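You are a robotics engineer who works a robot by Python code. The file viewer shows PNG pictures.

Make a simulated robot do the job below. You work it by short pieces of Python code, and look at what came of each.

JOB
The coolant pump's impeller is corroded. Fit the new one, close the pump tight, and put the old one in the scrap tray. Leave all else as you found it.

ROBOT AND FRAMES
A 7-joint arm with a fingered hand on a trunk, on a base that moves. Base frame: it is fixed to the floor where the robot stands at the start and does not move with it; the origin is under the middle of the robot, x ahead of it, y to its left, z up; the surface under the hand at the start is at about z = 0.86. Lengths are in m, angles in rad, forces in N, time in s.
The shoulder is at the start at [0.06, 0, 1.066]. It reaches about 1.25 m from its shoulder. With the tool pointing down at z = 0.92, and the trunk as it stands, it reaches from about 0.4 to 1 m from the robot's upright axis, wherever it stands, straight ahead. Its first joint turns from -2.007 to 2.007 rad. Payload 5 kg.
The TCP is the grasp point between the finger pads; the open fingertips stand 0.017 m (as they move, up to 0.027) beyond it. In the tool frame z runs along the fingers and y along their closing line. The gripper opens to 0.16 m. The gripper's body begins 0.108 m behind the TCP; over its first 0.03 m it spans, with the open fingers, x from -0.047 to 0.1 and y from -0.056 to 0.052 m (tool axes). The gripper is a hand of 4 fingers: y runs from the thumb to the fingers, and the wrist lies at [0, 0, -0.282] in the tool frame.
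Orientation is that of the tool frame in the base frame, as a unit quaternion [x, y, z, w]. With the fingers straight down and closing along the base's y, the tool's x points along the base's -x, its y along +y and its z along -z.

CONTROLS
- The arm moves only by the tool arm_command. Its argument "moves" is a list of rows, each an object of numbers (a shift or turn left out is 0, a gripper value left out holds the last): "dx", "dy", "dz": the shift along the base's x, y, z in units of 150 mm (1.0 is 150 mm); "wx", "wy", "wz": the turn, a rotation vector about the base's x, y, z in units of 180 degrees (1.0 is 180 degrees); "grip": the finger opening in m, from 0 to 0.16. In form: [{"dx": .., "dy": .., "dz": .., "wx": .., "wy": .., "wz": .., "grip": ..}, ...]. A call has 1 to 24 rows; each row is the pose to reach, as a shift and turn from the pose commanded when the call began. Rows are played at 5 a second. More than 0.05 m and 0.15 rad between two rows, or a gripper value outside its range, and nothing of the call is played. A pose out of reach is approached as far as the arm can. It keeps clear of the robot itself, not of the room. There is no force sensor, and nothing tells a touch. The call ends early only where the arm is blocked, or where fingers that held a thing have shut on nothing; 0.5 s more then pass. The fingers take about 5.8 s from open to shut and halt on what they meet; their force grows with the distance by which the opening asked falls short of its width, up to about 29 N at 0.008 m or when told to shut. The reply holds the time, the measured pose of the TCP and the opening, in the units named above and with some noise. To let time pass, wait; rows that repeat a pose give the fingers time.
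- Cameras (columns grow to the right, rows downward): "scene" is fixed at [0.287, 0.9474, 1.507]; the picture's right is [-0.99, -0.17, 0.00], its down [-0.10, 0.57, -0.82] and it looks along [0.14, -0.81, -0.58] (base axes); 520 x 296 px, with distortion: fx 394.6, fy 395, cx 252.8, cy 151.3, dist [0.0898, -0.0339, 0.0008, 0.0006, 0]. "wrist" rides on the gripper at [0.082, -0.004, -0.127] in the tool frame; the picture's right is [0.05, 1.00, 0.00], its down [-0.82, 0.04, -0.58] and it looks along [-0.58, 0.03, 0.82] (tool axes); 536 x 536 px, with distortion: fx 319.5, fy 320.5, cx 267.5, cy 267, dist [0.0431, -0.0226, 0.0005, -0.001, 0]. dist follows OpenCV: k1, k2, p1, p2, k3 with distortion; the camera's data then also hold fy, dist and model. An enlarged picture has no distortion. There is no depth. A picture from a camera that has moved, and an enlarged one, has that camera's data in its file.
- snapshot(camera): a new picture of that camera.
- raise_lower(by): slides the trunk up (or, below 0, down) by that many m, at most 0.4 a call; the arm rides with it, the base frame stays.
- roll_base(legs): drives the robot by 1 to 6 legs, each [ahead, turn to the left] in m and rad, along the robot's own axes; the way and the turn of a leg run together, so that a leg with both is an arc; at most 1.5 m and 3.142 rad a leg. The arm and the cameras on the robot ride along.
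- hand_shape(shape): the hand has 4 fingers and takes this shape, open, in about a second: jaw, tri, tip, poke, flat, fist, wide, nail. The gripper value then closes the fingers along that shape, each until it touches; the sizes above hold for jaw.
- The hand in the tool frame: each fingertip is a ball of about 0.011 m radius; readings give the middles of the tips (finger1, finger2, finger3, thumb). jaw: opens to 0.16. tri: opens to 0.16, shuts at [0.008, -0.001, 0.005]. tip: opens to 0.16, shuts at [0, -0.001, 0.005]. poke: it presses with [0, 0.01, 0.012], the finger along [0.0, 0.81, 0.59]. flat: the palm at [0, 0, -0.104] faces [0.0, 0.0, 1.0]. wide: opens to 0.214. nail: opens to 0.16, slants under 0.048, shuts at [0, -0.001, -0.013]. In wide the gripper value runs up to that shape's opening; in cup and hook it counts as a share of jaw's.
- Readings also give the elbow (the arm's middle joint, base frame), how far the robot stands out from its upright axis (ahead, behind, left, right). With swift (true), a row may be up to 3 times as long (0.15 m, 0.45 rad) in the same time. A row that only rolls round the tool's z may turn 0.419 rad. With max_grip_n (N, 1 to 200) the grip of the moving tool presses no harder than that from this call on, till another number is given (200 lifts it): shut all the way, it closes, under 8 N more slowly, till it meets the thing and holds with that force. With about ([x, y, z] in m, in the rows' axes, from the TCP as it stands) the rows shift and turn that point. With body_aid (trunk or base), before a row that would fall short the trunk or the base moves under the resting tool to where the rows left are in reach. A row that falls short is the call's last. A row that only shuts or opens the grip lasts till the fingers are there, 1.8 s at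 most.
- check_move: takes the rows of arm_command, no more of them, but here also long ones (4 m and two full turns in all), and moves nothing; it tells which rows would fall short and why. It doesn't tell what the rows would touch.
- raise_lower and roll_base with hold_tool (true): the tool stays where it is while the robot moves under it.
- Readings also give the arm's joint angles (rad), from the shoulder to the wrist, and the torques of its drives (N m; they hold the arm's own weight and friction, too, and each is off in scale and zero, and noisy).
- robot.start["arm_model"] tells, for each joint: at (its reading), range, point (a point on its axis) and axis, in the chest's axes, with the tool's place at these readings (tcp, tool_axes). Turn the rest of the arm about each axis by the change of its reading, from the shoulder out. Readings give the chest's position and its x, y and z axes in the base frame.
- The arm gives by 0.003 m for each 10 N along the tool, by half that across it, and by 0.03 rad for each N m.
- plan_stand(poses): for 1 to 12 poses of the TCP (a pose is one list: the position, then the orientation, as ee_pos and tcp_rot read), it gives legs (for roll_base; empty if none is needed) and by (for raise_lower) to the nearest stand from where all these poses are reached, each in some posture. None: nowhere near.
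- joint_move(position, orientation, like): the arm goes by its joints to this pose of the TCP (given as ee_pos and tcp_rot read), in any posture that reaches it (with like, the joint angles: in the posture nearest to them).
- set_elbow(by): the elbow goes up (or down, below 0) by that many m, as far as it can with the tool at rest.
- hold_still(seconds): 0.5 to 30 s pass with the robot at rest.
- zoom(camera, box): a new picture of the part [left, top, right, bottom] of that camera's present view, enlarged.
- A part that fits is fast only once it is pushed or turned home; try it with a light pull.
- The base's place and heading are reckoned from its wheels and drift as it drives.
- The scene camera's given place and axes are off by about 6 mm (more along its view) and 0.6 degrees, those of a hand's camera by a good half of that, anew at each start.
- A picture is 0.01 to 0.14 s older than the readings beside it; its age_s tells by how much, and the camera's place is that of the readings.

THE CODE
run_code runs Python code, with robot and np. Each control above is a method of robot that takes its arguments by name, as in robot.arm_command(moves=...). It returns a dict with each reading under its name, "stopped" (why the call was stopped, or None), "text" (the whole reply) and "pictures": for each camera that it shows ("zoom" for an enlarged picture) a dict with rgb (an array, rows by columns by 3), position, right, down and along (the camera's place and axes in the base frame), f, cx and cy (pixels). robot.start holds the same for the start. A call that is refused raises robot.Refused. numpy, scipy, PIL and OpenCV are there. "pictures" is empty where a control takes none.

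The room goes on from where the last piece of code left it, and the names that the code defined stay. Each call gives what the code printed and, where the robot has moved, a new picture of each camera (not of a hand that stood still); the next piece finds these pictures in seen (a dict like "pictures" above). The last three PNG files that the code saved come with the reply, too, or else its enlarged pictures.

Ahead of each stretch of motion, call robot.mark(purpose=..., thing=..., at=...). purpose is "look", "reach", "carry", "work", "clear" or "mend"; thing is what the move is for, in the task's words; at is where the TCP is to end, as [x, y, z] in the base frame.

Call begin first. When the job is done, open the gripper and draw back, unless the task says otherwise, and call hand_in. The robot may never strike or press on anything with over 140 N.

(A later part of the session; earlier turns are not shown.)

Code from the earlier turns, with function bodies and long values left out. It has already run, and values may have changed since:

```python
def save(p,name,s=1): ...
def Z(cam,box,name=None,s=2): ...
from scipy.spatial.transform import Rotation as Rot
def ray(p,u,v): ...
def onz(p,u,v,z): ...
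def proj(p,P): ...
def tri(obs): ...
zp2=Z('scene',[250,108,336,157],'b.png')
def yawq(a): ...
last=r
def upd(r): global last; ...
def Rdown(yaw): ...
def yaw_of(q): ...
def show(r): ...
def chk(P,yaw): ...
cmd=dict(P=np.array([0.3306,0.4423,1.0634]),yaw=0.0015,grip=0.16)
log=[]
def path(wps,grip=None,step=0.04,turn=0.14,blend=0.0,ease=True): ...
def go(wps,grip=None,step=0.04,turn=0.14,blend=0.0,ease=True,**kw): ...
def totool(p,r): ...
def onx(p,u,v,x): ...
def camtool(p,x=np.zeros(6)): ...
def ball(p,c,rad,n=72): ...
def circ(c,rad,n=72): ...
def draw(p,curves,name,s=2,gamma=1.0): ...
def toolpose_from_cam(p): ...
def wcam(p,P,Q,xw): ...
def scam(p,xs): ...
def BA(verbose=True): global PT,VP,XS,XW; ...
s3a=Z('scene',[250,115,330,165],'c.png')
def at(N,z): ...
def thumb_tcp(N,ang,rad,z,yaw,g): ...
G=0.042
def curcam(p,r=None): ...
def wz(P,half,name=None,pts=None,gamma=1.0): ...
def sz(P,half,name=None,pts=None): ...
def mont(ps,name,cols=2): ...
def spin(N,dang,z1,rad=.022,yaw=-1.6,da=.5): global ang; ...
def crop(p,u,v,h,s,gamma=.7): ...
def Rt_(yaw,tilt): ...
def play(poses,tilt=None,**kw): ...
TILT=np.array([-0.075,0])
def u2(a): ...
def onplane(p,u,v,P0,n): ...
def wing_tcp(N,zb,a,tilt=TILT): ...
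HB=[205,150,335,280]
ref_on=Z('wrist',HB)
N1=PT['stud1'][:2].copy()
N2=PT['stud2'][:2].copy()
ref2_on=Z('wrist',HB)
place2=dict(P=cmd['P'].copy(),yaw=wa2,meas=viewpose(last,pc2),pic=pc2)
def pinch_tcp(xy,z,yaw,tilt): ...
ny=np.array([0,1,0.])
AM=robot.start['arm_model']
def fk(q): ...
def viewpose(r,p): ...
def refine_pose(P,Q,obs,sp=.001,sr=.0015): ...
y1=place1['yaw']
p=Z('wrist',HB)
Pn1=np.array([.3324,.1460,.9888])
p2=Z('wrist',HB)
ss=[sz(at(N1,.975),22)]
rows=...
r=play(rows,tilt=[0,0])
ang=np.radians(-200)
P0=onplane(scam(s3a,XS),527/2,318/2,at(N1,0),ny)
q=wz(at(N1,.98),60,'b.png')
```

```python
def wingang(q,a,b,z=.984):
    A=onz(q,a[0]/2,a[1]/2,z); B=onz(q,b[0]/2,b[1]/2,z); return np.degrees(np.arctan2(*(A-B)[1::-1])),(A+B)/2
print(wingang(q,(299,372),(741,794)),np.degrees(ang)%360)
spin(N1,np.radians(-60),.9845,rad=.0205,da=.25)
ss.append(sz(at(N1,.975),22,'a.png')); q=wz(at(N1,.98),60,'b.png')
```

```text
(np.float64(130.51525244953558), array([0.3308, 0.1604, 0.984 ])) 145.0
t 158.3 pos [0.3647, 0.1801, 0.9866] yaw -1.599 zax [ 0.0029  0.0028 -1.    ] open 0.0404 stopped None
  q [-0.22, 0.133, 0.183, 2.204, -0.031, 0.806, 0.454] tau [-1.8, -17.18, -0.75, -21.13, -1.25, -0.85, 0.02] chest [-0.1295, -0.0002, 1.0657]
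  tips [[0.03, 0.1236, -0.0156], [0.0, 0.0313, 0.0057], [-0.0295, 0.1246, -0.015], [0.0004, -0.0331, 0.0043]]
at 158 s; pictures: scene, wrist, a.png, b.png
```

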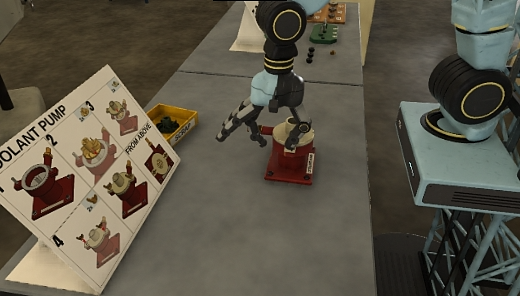

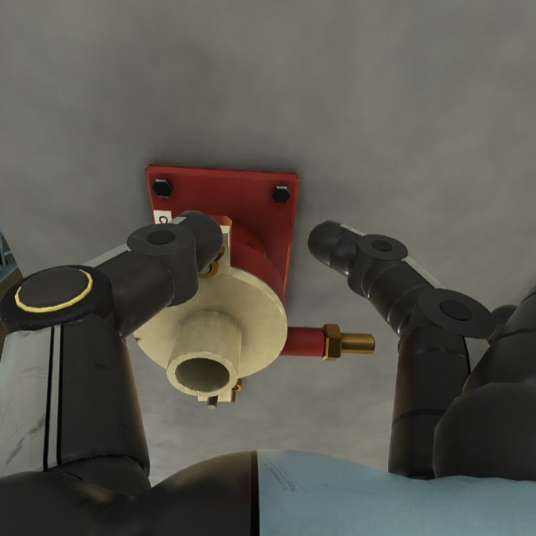

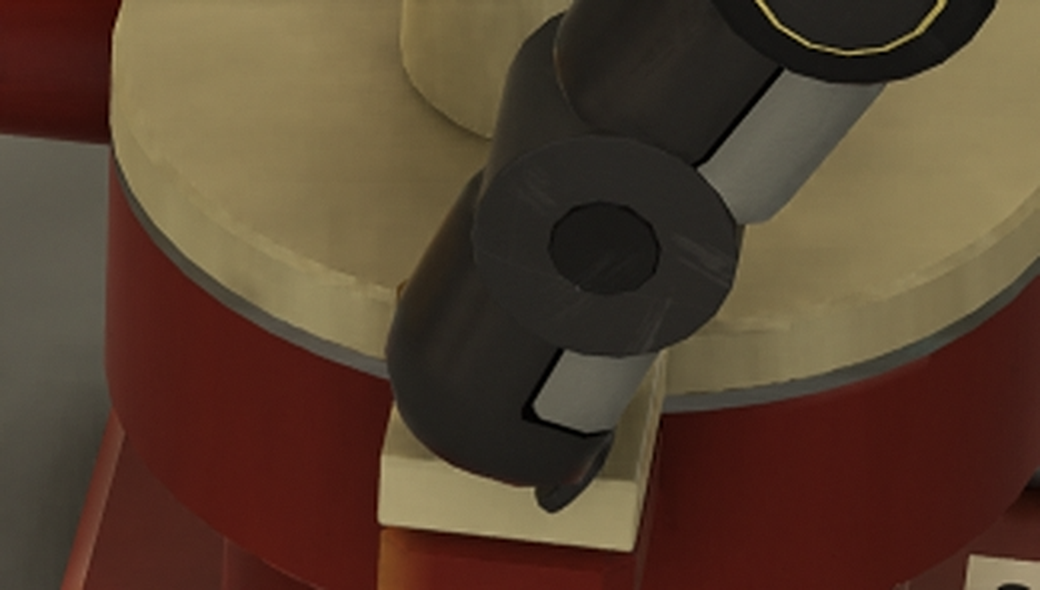

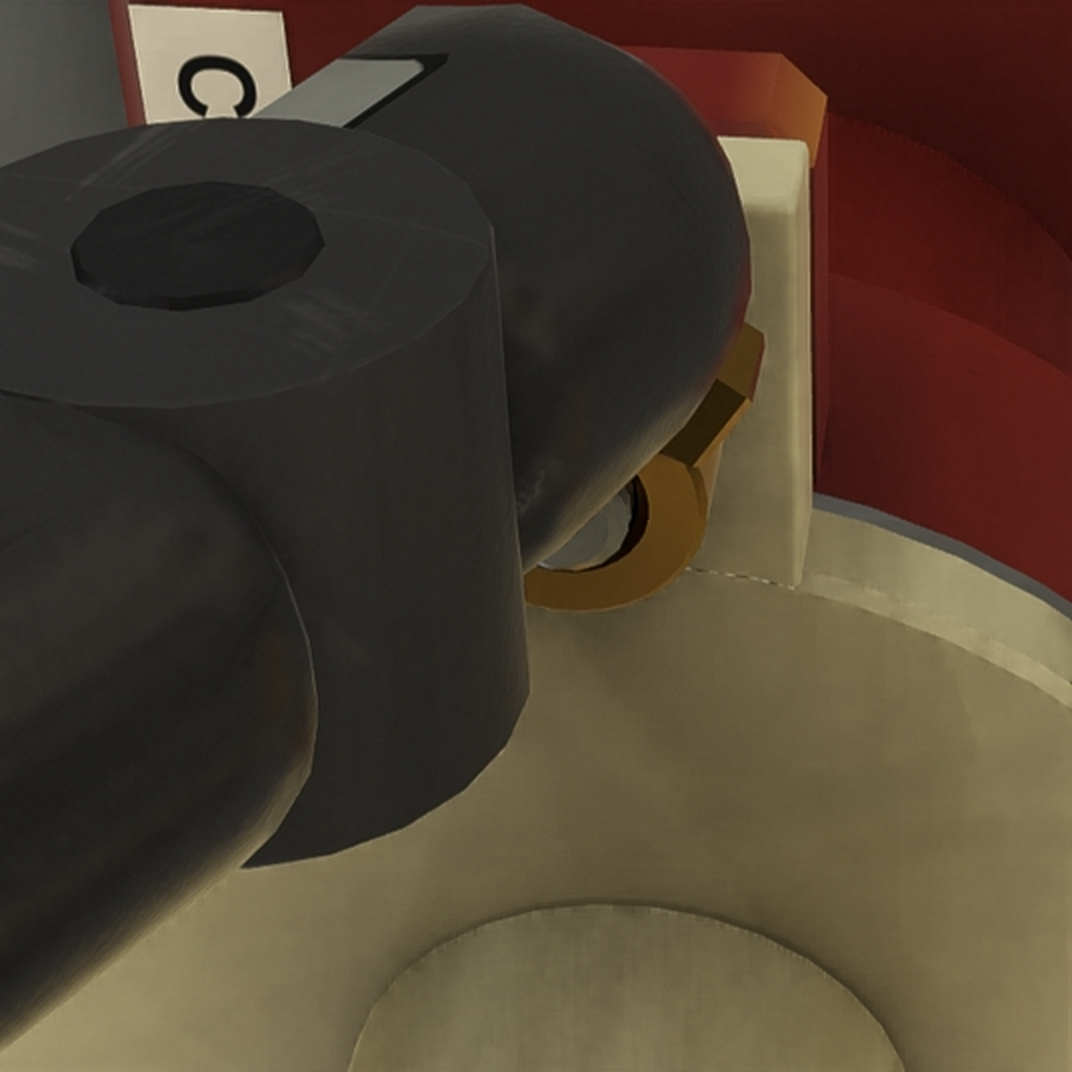

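```python
def jac(q,pt_tool):
    axes=[];pts=[]; Rm=np.eye(3); T=np.zeros(3)
    for i in range(7):
        a=np.array(AM['axis'][i]); a/=np.linalg.norm(a); p=np.array(AM['point'][i])
        aw=Rm@a; pw=Rm@p+T; axes.append(aw); pts.append(pw)
        Ri=Rot.from_rotvec(aw*(q[i]-AM['at'][i])).as_matrix(); Rm=Ri@Rm; T=Ri@(T-pw)+pw
    P,M=fk(q); X=P+M@pt_tool
    return np.array([np.cross(a,X-p) for a,p in zip(axes,pts)]),np.array(axes)
def push(r,N):
    t=np.array(r['fingertips'][3]); J,_=jac(r['joint angles'],t); tau=np.array(r['joint torques'])
    idx=[0,4,5,6]; d=(tau-[-1.9,0,0,0,-.78,.12,.06])[idx]; w=1/np.array([.6,.1,.1,.07])
    Fv=np.linalg.lstsq(J[idx][:,:2]*w[:,None],d*w,rcond=None)[0]
    T=(np.array(r['ee_pos'])+Rot.from_quat(r['tcp_rot']).apply(t))[:2]-N
    return Fv,T[0]*Fv[1]-T[1]*Fv[0],np.degrees(np.arctan2(T[1],T[0])),np.linalg.norm(T)
for l in log[-6:]: print(push(l[3],N1))
def tighten(N,z,lim,nmax,step=15,rad=.0205):
    global ang
    for i in range(nmax):
        ang-=np.radians(step); r=play([(thumb_tcp(N,ang,rad,z,-1.6,G),-1.6,None)])
        Fv,tq,a,rr=push(r,N); print(round(np.degrees(ang)%360),'F',Fv,'torque %.3f'%tq,'at %.0f r %.4f'%(a,rr),r['fingertips'][3],r['ee_pos'][2])
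        if np.linalg.norm(Fv)>lim: break
tighten(N1,.9845,9,6)
ss.append(sz(at(N1,.975),22,'a.png')); q=wz(at(N1,.98),60,'b.png')
```

```text
(array([ 0.5254, -0.1395]), np.float64(0.012382166752553339), np.float64(-153.90749239771685), np.float64(0.03474527486181282))
(array([-0.1191, -0.0252]), np.float64(0.0012356215693244414), np.float64(162.43322419234235), np.float64(0.020595255646622283))
(array([2.2628, 0.7338]), np.float64(-0.048804245003345306), np.float64(141.47127311162063), np.float64(0.024604459730165472))
(array([1.0544, 0.7006]), np.float64(-0.020748012702061662), np.float64(177.54020085982762), np.float64(0.027843253406313096))
(array([2.1   , 0.8294]), np.float64(-0.04574266585317356), np.float64(154.75790764648238), np.float64(0.02779470357554467))
(array([ 3.9249, -0.4984]), np.float64(-0.08063290073171), np.float64(87.53044681432739), np.float64(0.020450902657795134))
70 F [ 4.4169 -0.9808] torque -0.092 at 77 r 0.0204 [-0.0002, -0.0338, 0.0034] 0.9861
55 F [ 2.8407 -1.5575] torque -0.068 at 60 r 0.0210 [-0.0003, -0.0338, 0.003] 0.9857
40 F [ 3.2943 -3.1855] torque -0.100 at 49 r 0.0219 [0.0006, -0.0326, 0.0043] 0.9861
25 F [ 1.7509 -4.9986] torque -0.113 at 29 r 0.0217 [0.0003, -0.0327, 0.005] 0.9859
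10 F [ 0.194  -7.9679] torque -0.157 at 20 r 0.0208 [-0.0004, -0.0328, 0.0043] 0.9863
355 F [ -2.7239 -11.3858] torque -0.260 at 5 r 0.0234 [0.0001, -0.0321, 0.0037] 0.9867
at 162 s; pictures: scene, wrist, a.png, b.png
```

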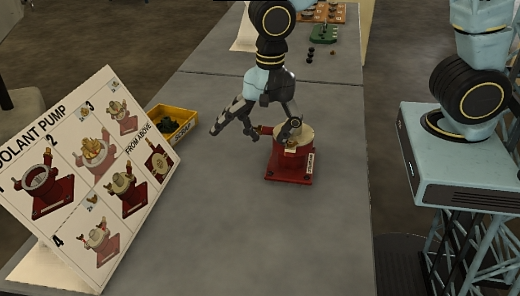

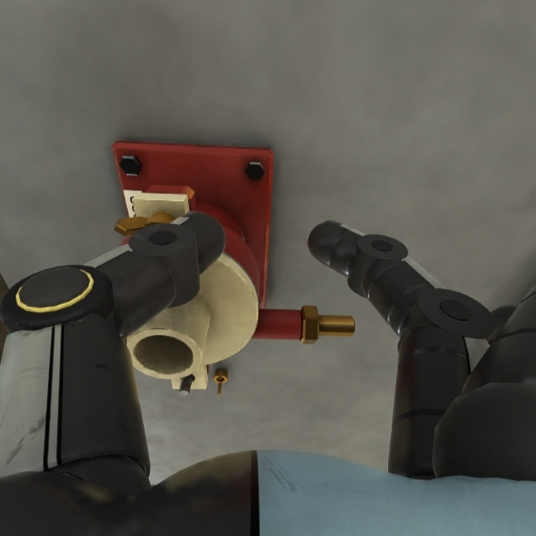

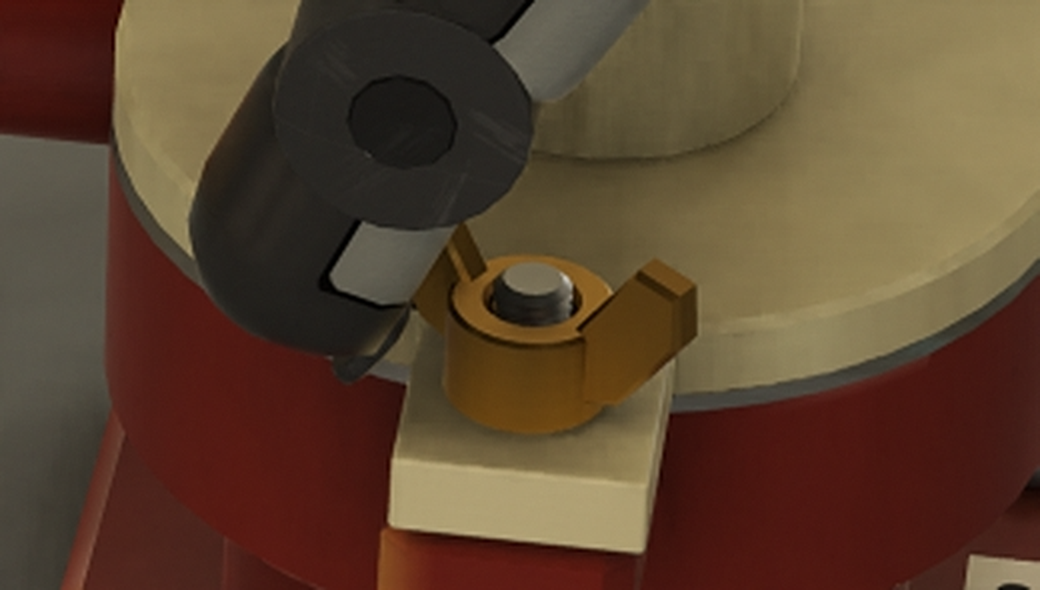

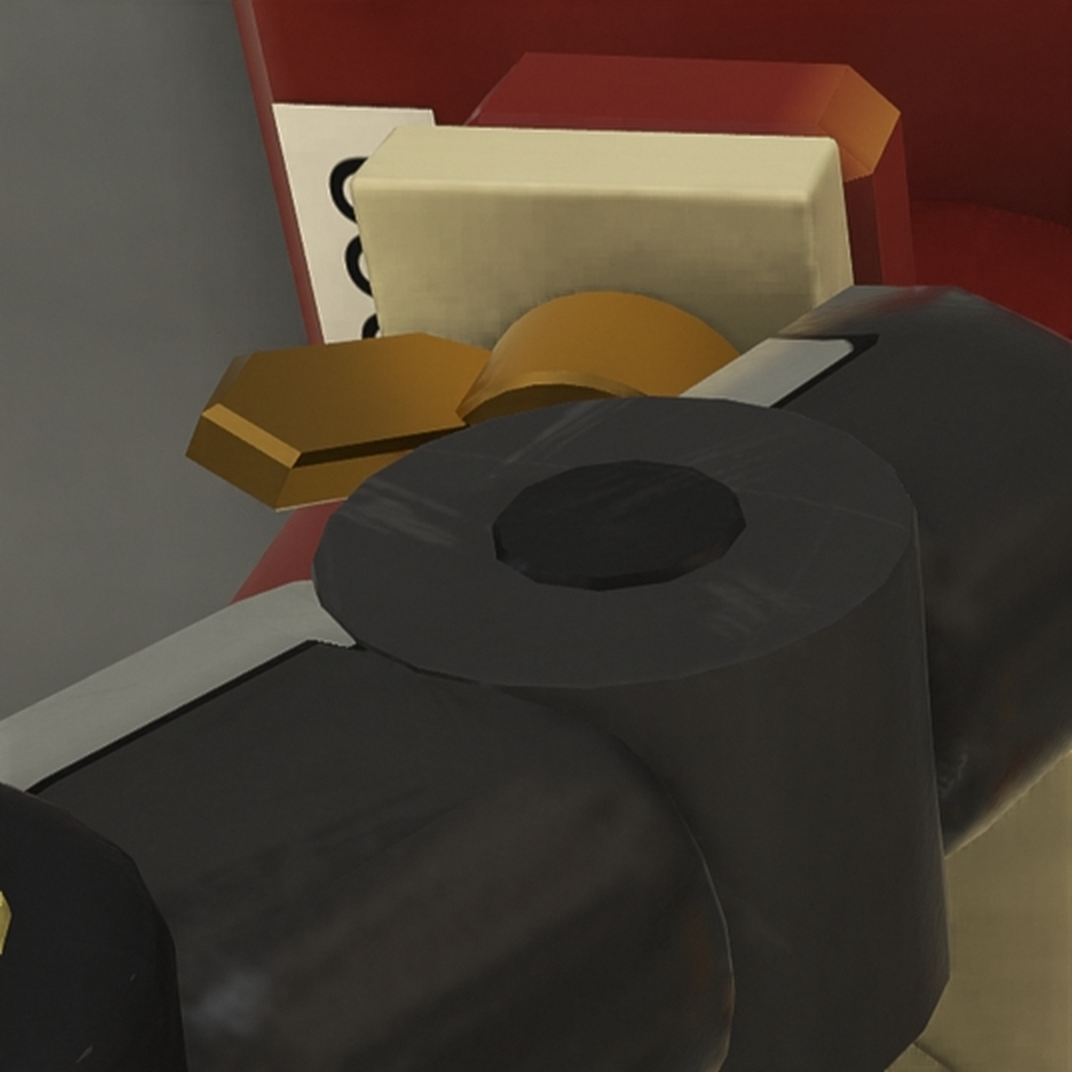

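```python
z=Z('scene',[250,108,336,157]); draw(zp2,[],'a.png'); draw(z,[],'b.png')
s2=wz(at(N2,.97),35,'c.png',pts=[PT['ear2'],PT['ear2b'],at(N2,.9772)])
```

```text
at 162 s; pictures: a.png, b.png, c.png
```

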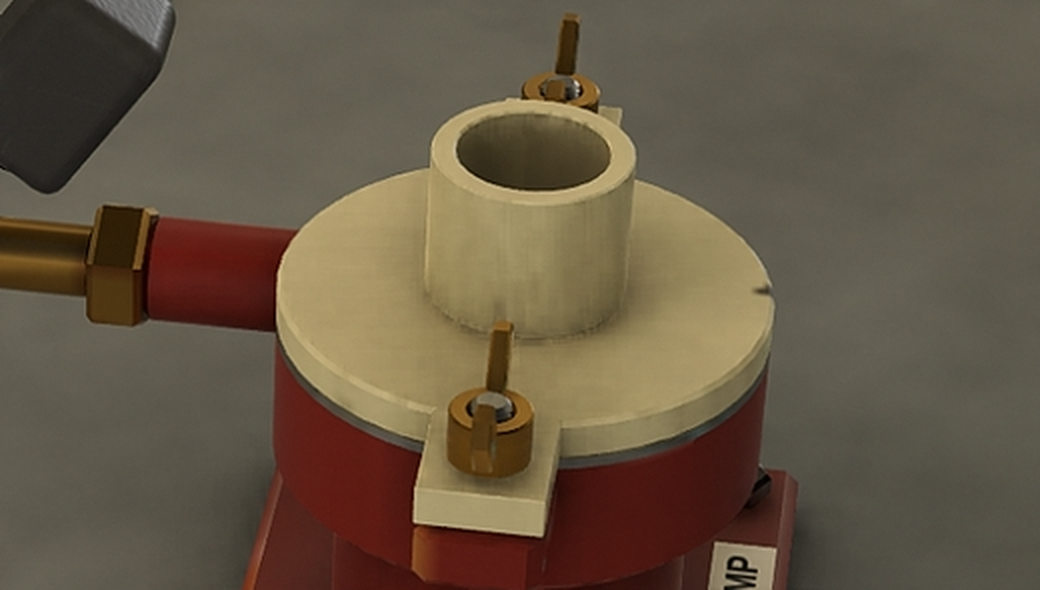

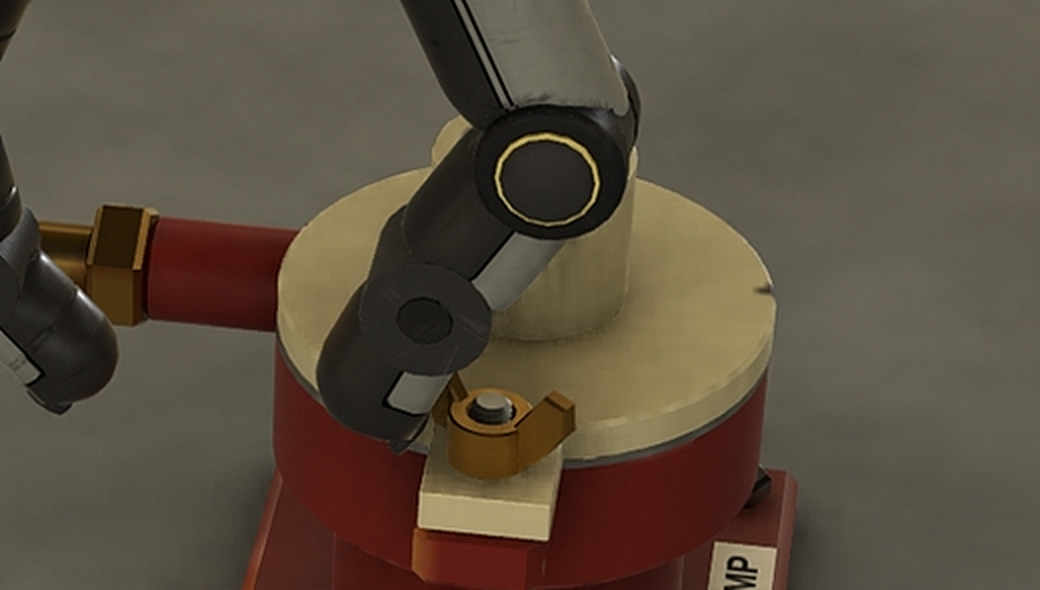

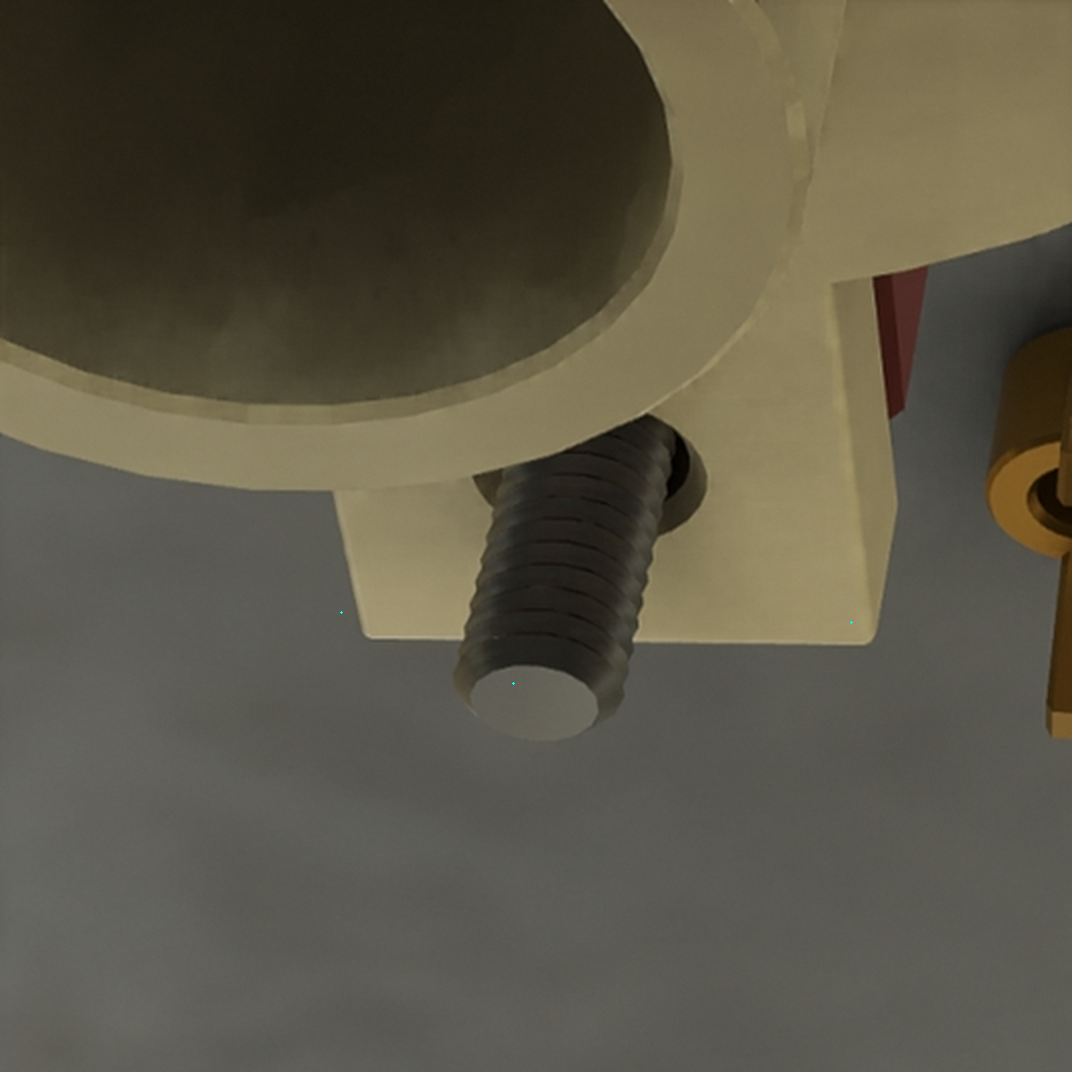

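```python
P2=place2['P']+[-.0008,0,-.0002]; y2=place2['yaw']
robot.mark(purpose='reach',thing='far wing nut',at=list(P2))
Pa=thumb_tcp(N1,ang+np.radians(16),.0225,.989,-1.6,G)
rows=[(Pa,-1.6,None)]
sv=dict(cmd); cmd['P']=Pa
rows+=path([(at(Pa[:2],1.045),-1.6),(at(P2[:2],1.04),y2),(P2+[0,0,.025],y2)],step=.035,blend=.035)
cmd.update(sv)
rows=[(P,y,None if i<4 else .022) for i,(P,y,g) in enumerate(rows)]
r=play(rows,tilt=TILT)
r=play([(P2+[0,0,d],y2,None) for d in(.015,.007,.002,0)]); show(r)
p=Z('wrist',HB); print(viewpose(last,p)[0],cmd['P'])
mont([ref_on,p],'a.png'); z=Z('scene',[250,108,336,157]); draw(z,[],'b.png')
```

```text
t 167.1 pos [0.3325, -0.1144, 0.8817] yaw -1.661 zax [ 0.0691 -0.0045 -0.9976] open 0.0213 stopped None
  q [0.152, 0.201, -0.148, 2.445, 0.112, 0.431, -0.305] tau [-2.32, -17.51, -0.32, -14.25, -0.71, 0.02, 0.09] chest [-0.1294, 0.0001, 1.0666]
  tips [[0.03, 0.1251, -0.0151], [0.0003, 0.0208, 0.0064], [-0.0296, 0.1187, -0.0105], [0.0, -0.0238, 0.0036]]
[ 0.332  -0.1145  0.8819] [ 0.3325 -0.1147  0.8808]
at 167 s; pictures: scene, wrist, a.png, b.png
```

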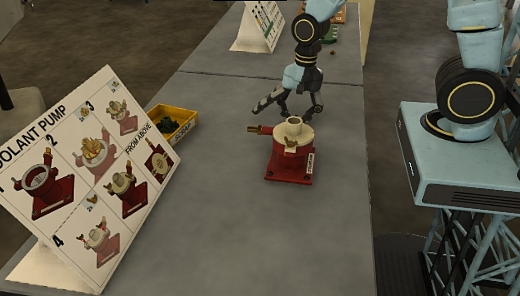

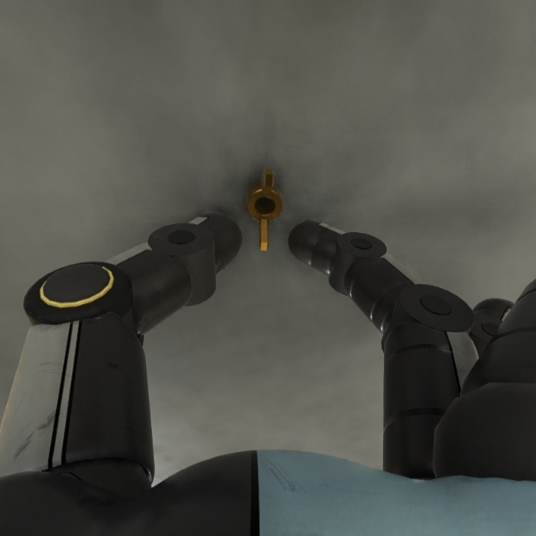

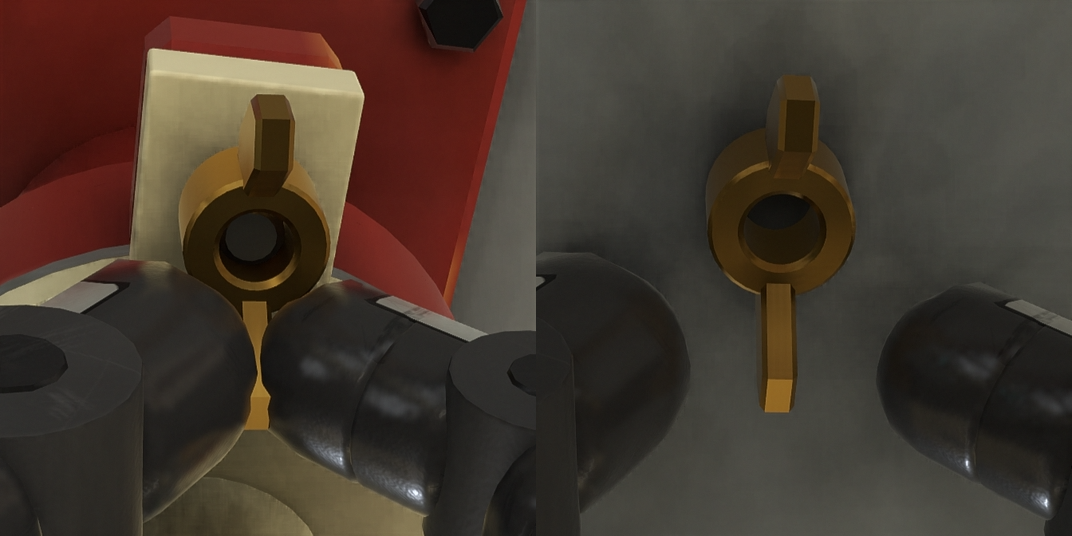

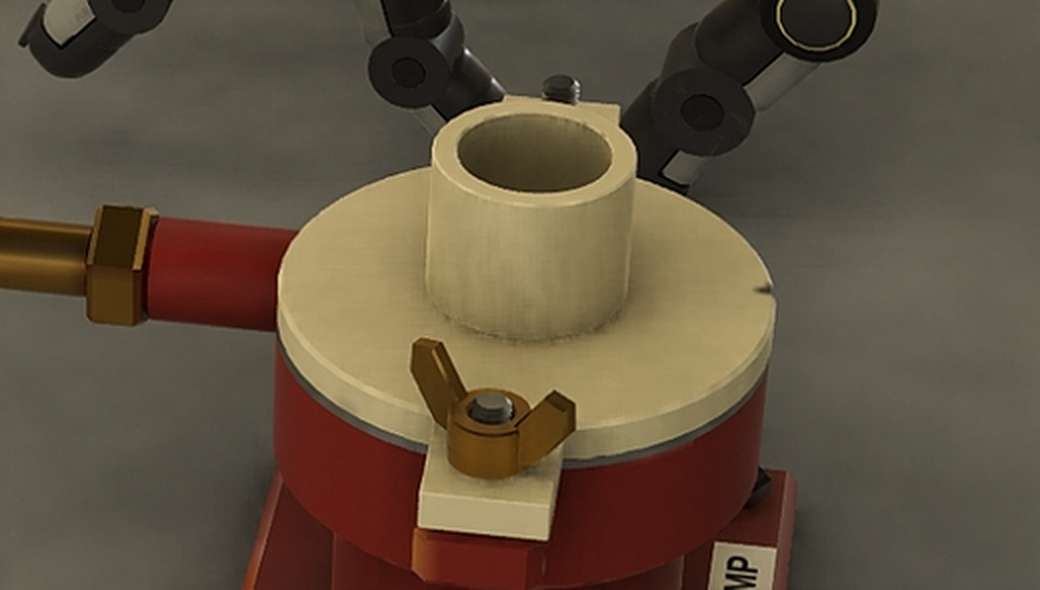

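```python
P2=P2+Rt_(y2,TILT).apply([.0018,-.0006,.0009])
r=play([(P2,y2,.016),(P2,y2,0.0)],max_grip_n=12); show(r)
pg=Z('wrist',HB)
Pn2=np.array([.3262,.0185,.9892])
robot.mark(purpose='carry',thing='far wing nut onto its stud',at=list(Pn2))
rows=[(P2+[0,0,.006],y2,None)]
sv=dict(cmd); cmd['P']=rows[-1][0]
rows+=path([(at(P2[:2],1.02),y2),(at(Pn2[:2],1.02),y2),(Pn2+[0,0,.016],y2)],step=.03,blend=.05)+[(Pn2+[0,0,.011],y2,None)]
cmd.update(sv)
r=play(rows); show(r)
p=Z('wrist',HB); Pv,Qv=viewpose(last,p); print(Pv,cmd['P'])
mont([ref_on,pg,p],'a.png',3); sc=sz(at(N2,.98),22,'b.png',pts=[np.array([at(N2,z) for z in np.arange(.965,1.0,.002)])])
s1=wz(at(N2,.977),30); draw(s1,[proj(s1,circ(at(N2,.9772),.003,24)),proj(s1,circ(at(N2,.9762),.004,32))],'c.png',gamma=.7)
```

```text
t 169.0 pos [0.3316, -0.1127, 0.8804] yaw -1.661 zax [ 0.0691 -0.0045 -0.9976] open 0.0009 stopped None
  q [0.148, 0.201, -0.148, 2.449, 0.11, 0.429, -0.3] tau [-2.47, -16.67, -0.44, -13.66, -0.7, 0.01, -0.01] chest [-0.1293, 0.0001, 1.0666]
  tips [[0.0306, 0.1125, -0.0048], [0.0002, 0.0101, 0.0064], [-0.0298, 0.1111, -0.0036], [-0.0001, -0.0119, 0.0043]]
t 171.9 pos [0.3261, 0.0185, 1.0019] yaw -1.662 zax [ 0.0734 -0.0033 -0.9973] open 0.0009 stopped None
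  q [-0.023, -0.066, 0.03, 2.393, -0.01, 0.744, 0.15] tau [-2.06, -10.5, 0.04, -19.4, -0.69, -0.14, -0.03] chest [-0.1293, 0.0001, 1.0666]
  tips [[0.0298, 0.0953, 0.004], [0.0002, 0.0101, 0.0064], [-0.0299, 0.0949, 0.0051], [-0.0001, -0.0119, 0.0043]]
[0.3249 0.019  1.0016] [0.3262 0.0185 1.0002]
at 172 s; pictures: scene, wrist, a.png, b.png, c.png
```

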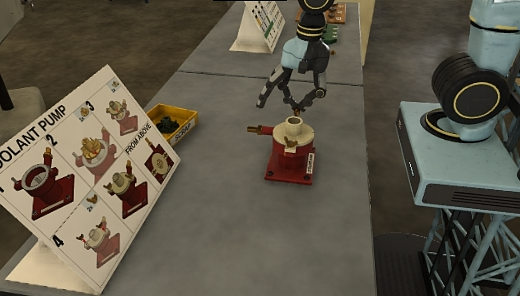

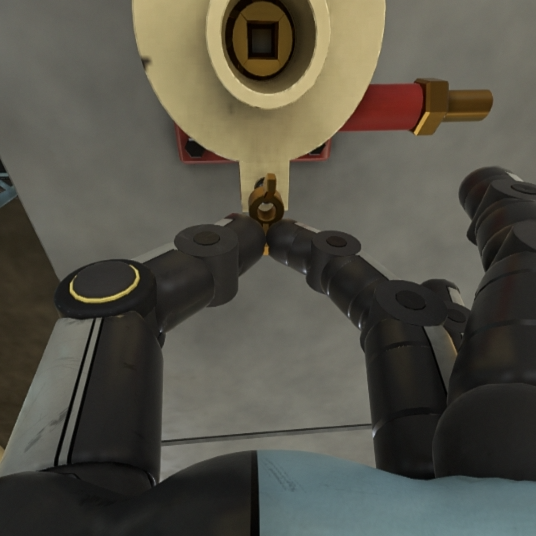

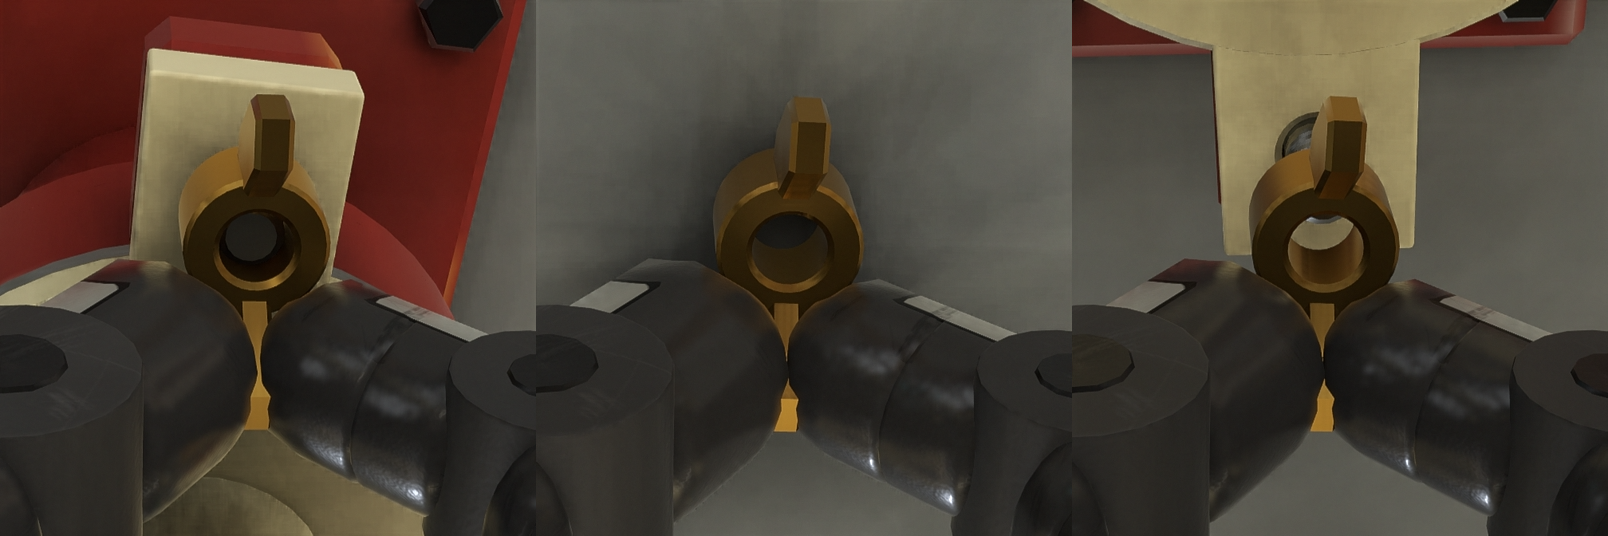

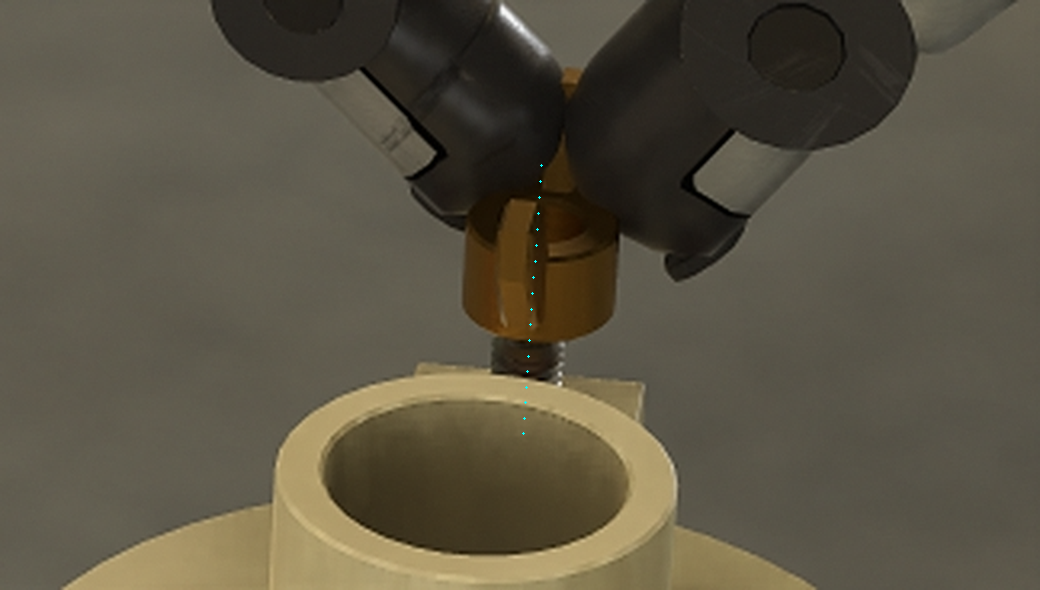

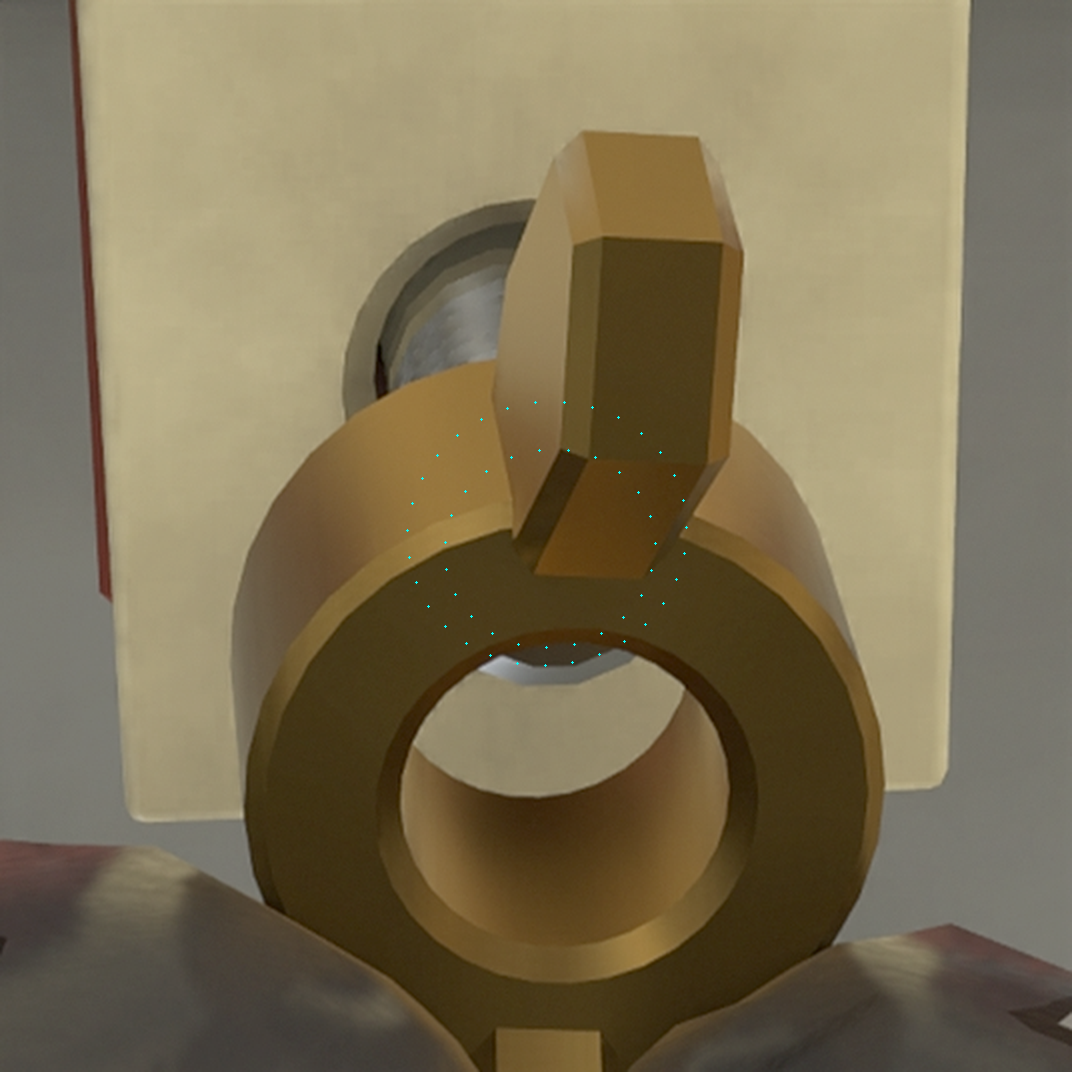

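```python
Pn2=np.array([.3268,.0186,.9888])
r=play([(Pn2+[0,0,d],y2,None) for d in(.010,.0075,.005,.0025,0,-.0008)]); show(r)
p2=Z('wrist',HB); print(viewpose(last,p2)[0],cmd['P'])
mont([p,p2,ref2_on],'a.png',3); sc=sz(at(N2,.977),26,'b.png')
```

```text
t 173.2 pos [0.3256, 0.0193, 0.9889] yaw -1.662 zax [ 0.0734 -0.0033 -0.9973] open 0.0008 stopped None
  q [-0.023, -0.047, 0.03, 2.407, -0.01, 0.709, 0.15] tau [-0.94, -10.4, -0.57, -16.71, -0.86, 0.26, 0.02] chest [-0.1292, 0.0002, 1.0666]
  tips [[0.0298, 0.0953, 0.004], [0.0002, 0.0101, 0.0064], [-0.0299, 0.0949, 0.0051], [-0.0001, -0.0119, 0.0043]]
[0.3255 0.0193 0.9892] [0.3268 0.0186 0.988 ]
at 173 s; pictures: scene, wrist, a.png, b.png
```

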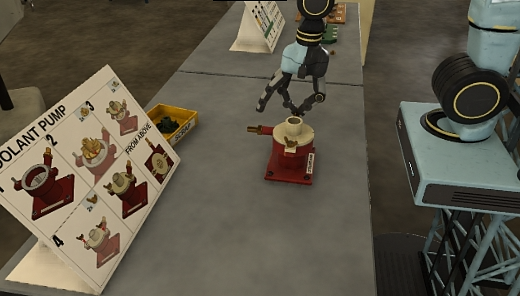

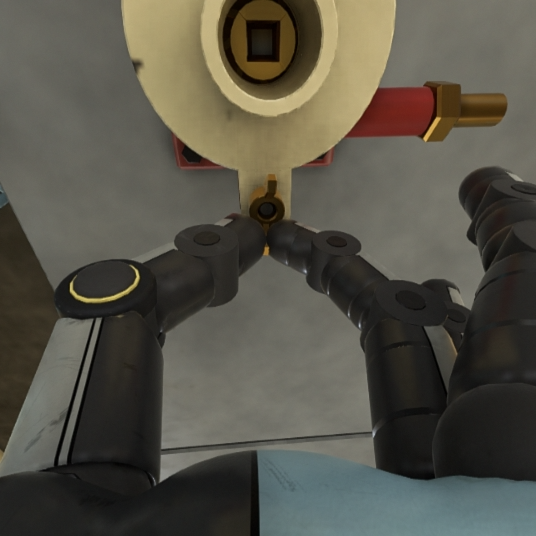

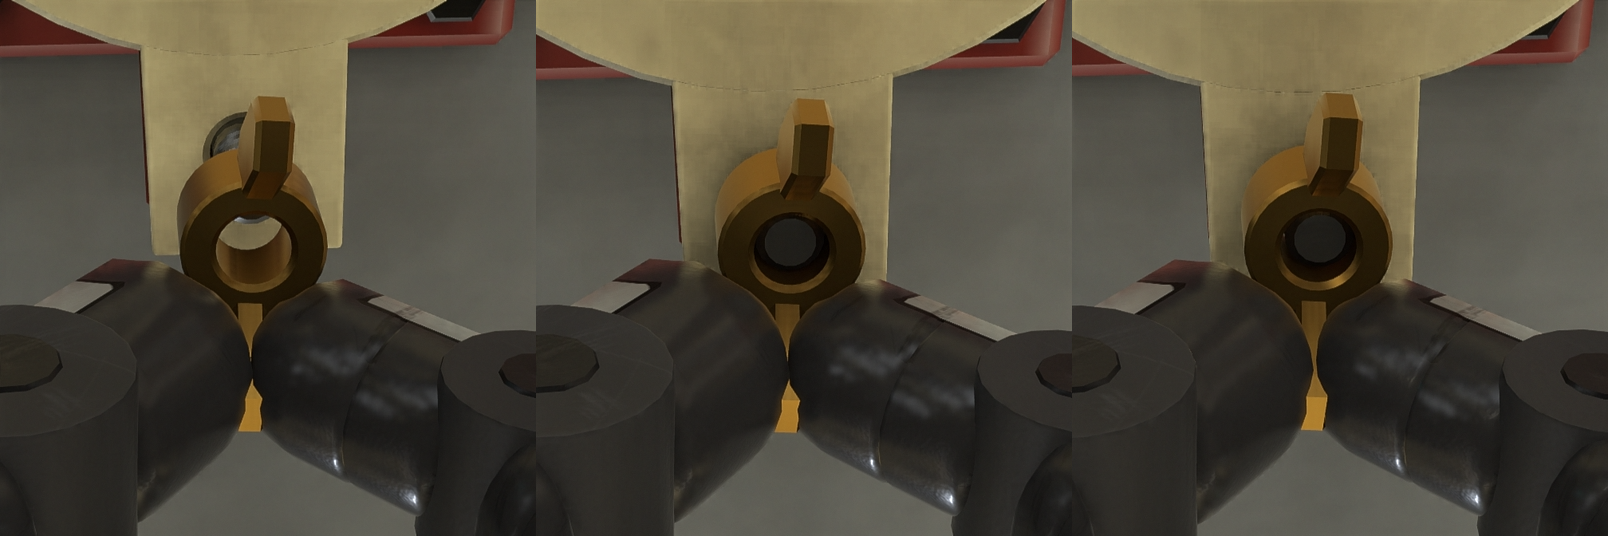

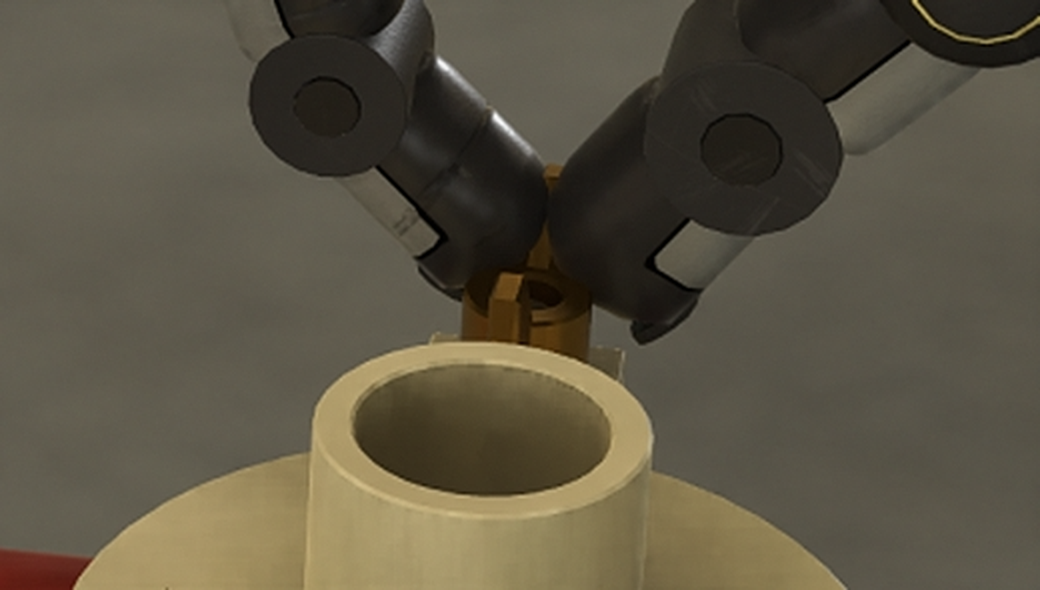

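```python
robot.mark(purpose='work',thing='far wing nut: screw it down',at=list(thumb_tcp(N2,np.radians(135),.0215,.986,-1.6,G)))
r=play([(Pn2+[0,0,.0005],y2,None),(Pn2+[0,0,.0005],y2,G)],max_grip_n=200); show(r)
rows=[(thumb_tcp(N2,np.radians(a),rad,.9895,y,G),y,None) for a,rad,y in((-168,.032,-1.64),(-182,.026,-1.62),(-200,.0215,-1.6))]
r=play(rows,tilt=[0,0]); ang=np.radians(-200)
r=spin(N2,np.radians(-3*360-30),.986,rad=.021,da=.5); print(push(r,N2))
sc=sz(at(N2,.977),26,'a.png'); q=wz(at(N2,.98),60,'b.png')
```

```text
t 175.1 pos [0.3252, 0.0179, 0.9898] yaw -1.662 zax [ 0.0734 -0.0033 -0.9973] open 0.0414 stopped None
  q [-0.023, -0.049, 0.03, 2.405, -0.01, 0.712, 0.15] tau [-1.81, -11.05, -0.5, -18.73, -0.71, -0.05, 0.05] chest [-0.1293, 0.0002, 1.0666]
  tips [[0.03, 0.1238, -0.0143], [0.0001, 0.0304, 0.0064], [-0.0308, 0.1239, -0.0139], [0.0003, -0.0332, 0.0044]]
t 185.9 pos [0.3455, 0.0488, 0.9864] yaw -1.599 zax [-0.0014 -0.0014 -1.    ] open 0.0436 stopped None
  q [-0.045, 0.04, 0.075, 2.316, -0.007, 0.789, 0.155] tau [-1.7, -14.02, 0.24, -20.23, -0.68, -0.69, 0.16] chest [-0.1296, 0.0002, 1.0666]
  tips [[0.03, 0.1243, -0.0153], [0.0001, 0.0304, 0.0064], [-0.03, 0.1245, -0.0157], [0.0001, -0.0387, 0.0044]]
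(array([2.7683, 0.7619]), np.float64(-0.06180066419256228), np.float64(140.40971881639405), np.float64(0.026282666513245855))
at 186 s; pictures: scene, wrist, a.png, b.png
```

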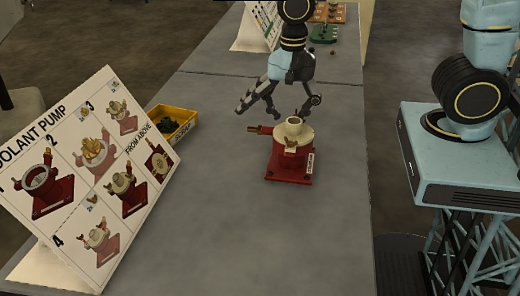

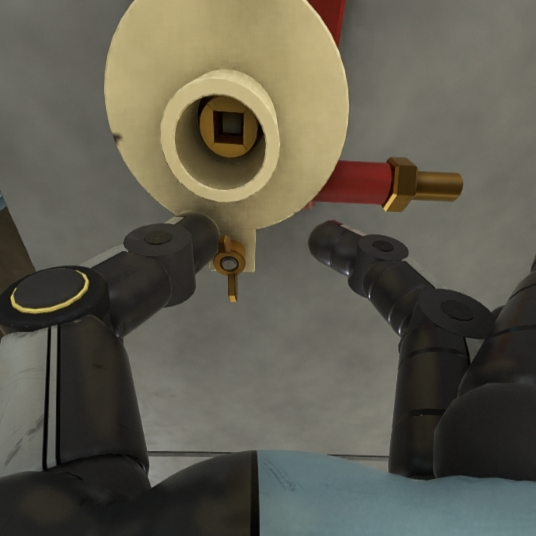

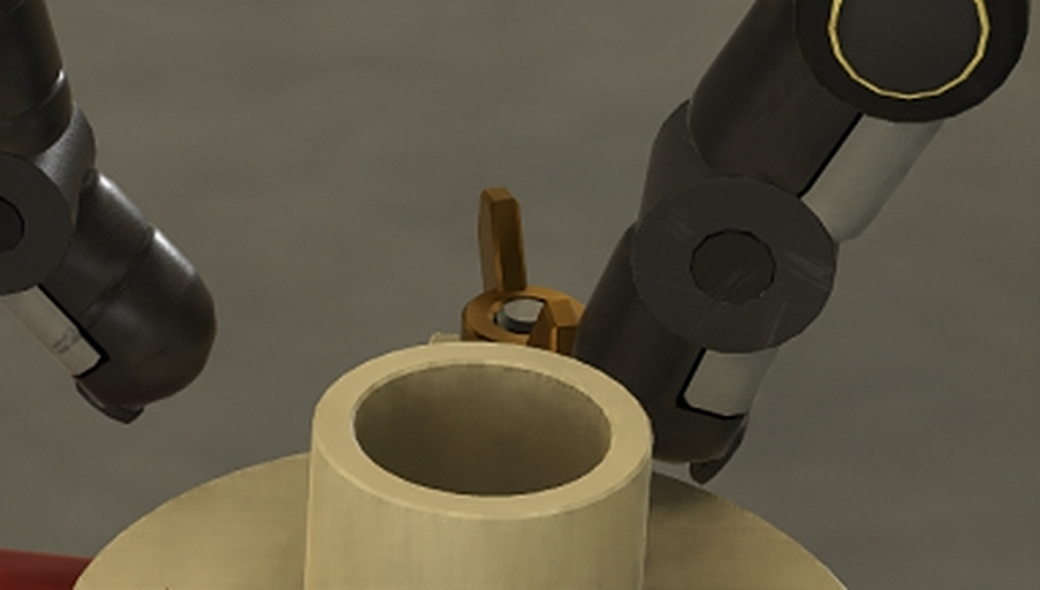

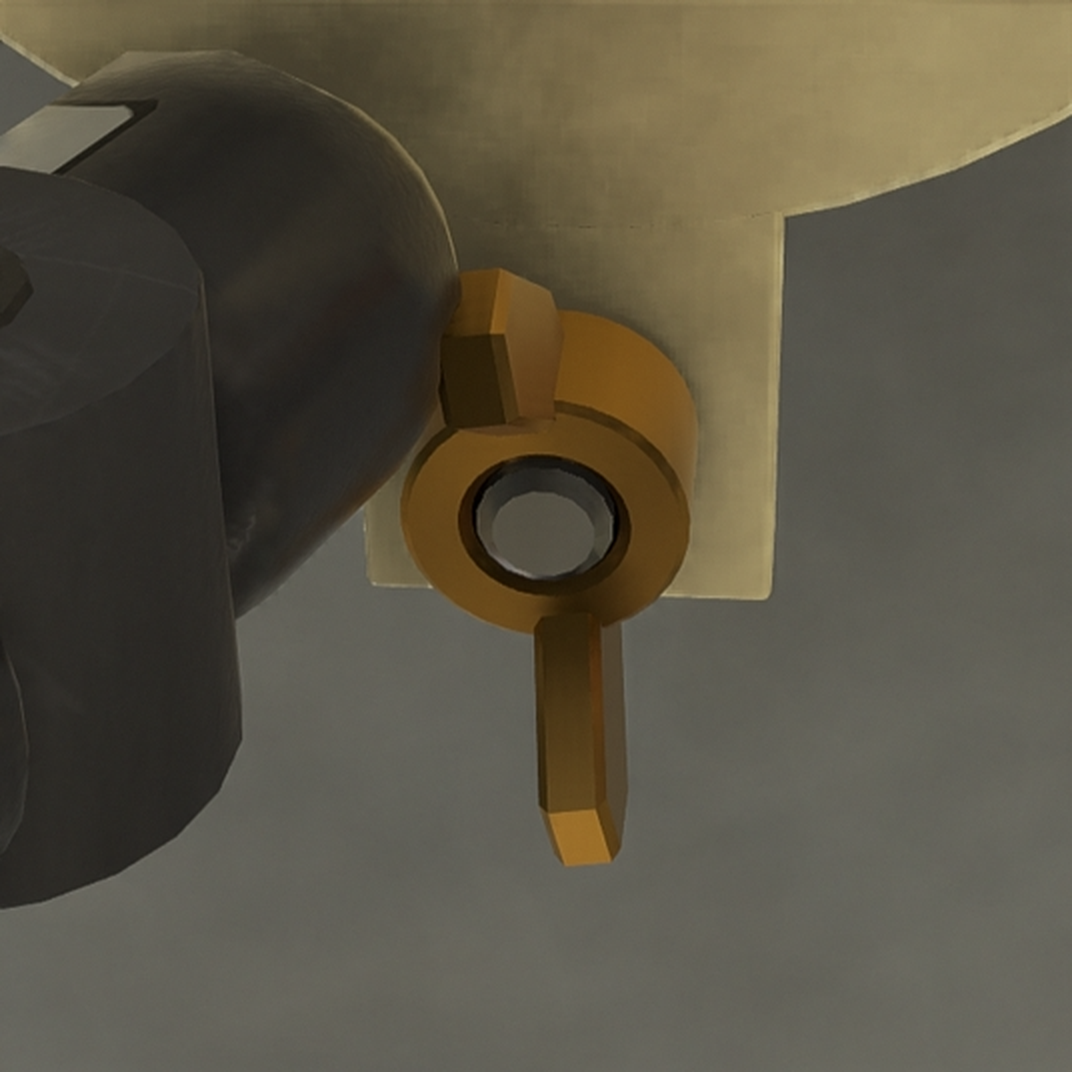

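```python
for da_,z_ in((130,.9855),(130,.985),(100,.985)):
    n=int(np.ceil(da_/26)); z0=cmd['P'][2]
    r=play([(thumb_tcp(N2,ang-t*np.radians(da_),.0205,z0+t*(z_-z0),-1.6,G),-1.6,None) for t in np.linspace(0,1,n+1)[1:]]); ang-=np.radians(da_)
    Fv,tq,a,rr=push(r,N2); print(round(np.degrees(ang)%360),'F',Fv,'torque %.3f'%tq,'at %.0f r %.4f'%(a,rr),r['fingertips'][3],r['ee_pos'][2])
    if np.linalg.norm(Fv)>6.5: break
sc=sz(at(N2,.977),26,'a.png'); q=wz(at(N2,.98),60,'b.png'); z=Z('scene',[250,108,336,157]); draw(z,[],'c.png')
```

```text
0 F [-0.6448 -3.0196] torque -0.073 at 4 r 0.0246 [0.0008, -0.0313, 0.0045] 0.9859
230 F [-3.7514  2.7899] torque -0.101 at -130 r 0.0216 [0.0001, -0.0356, 0.0044] 0.9841
130 F [ 7.2212 -1.4373] torque -0.095 at 142 r 0.0282 [0.0001, -0.0404, 0.0055] 0.9843
at 191 s; pictures: scene, wrist, a.png, b.png, c.png
```

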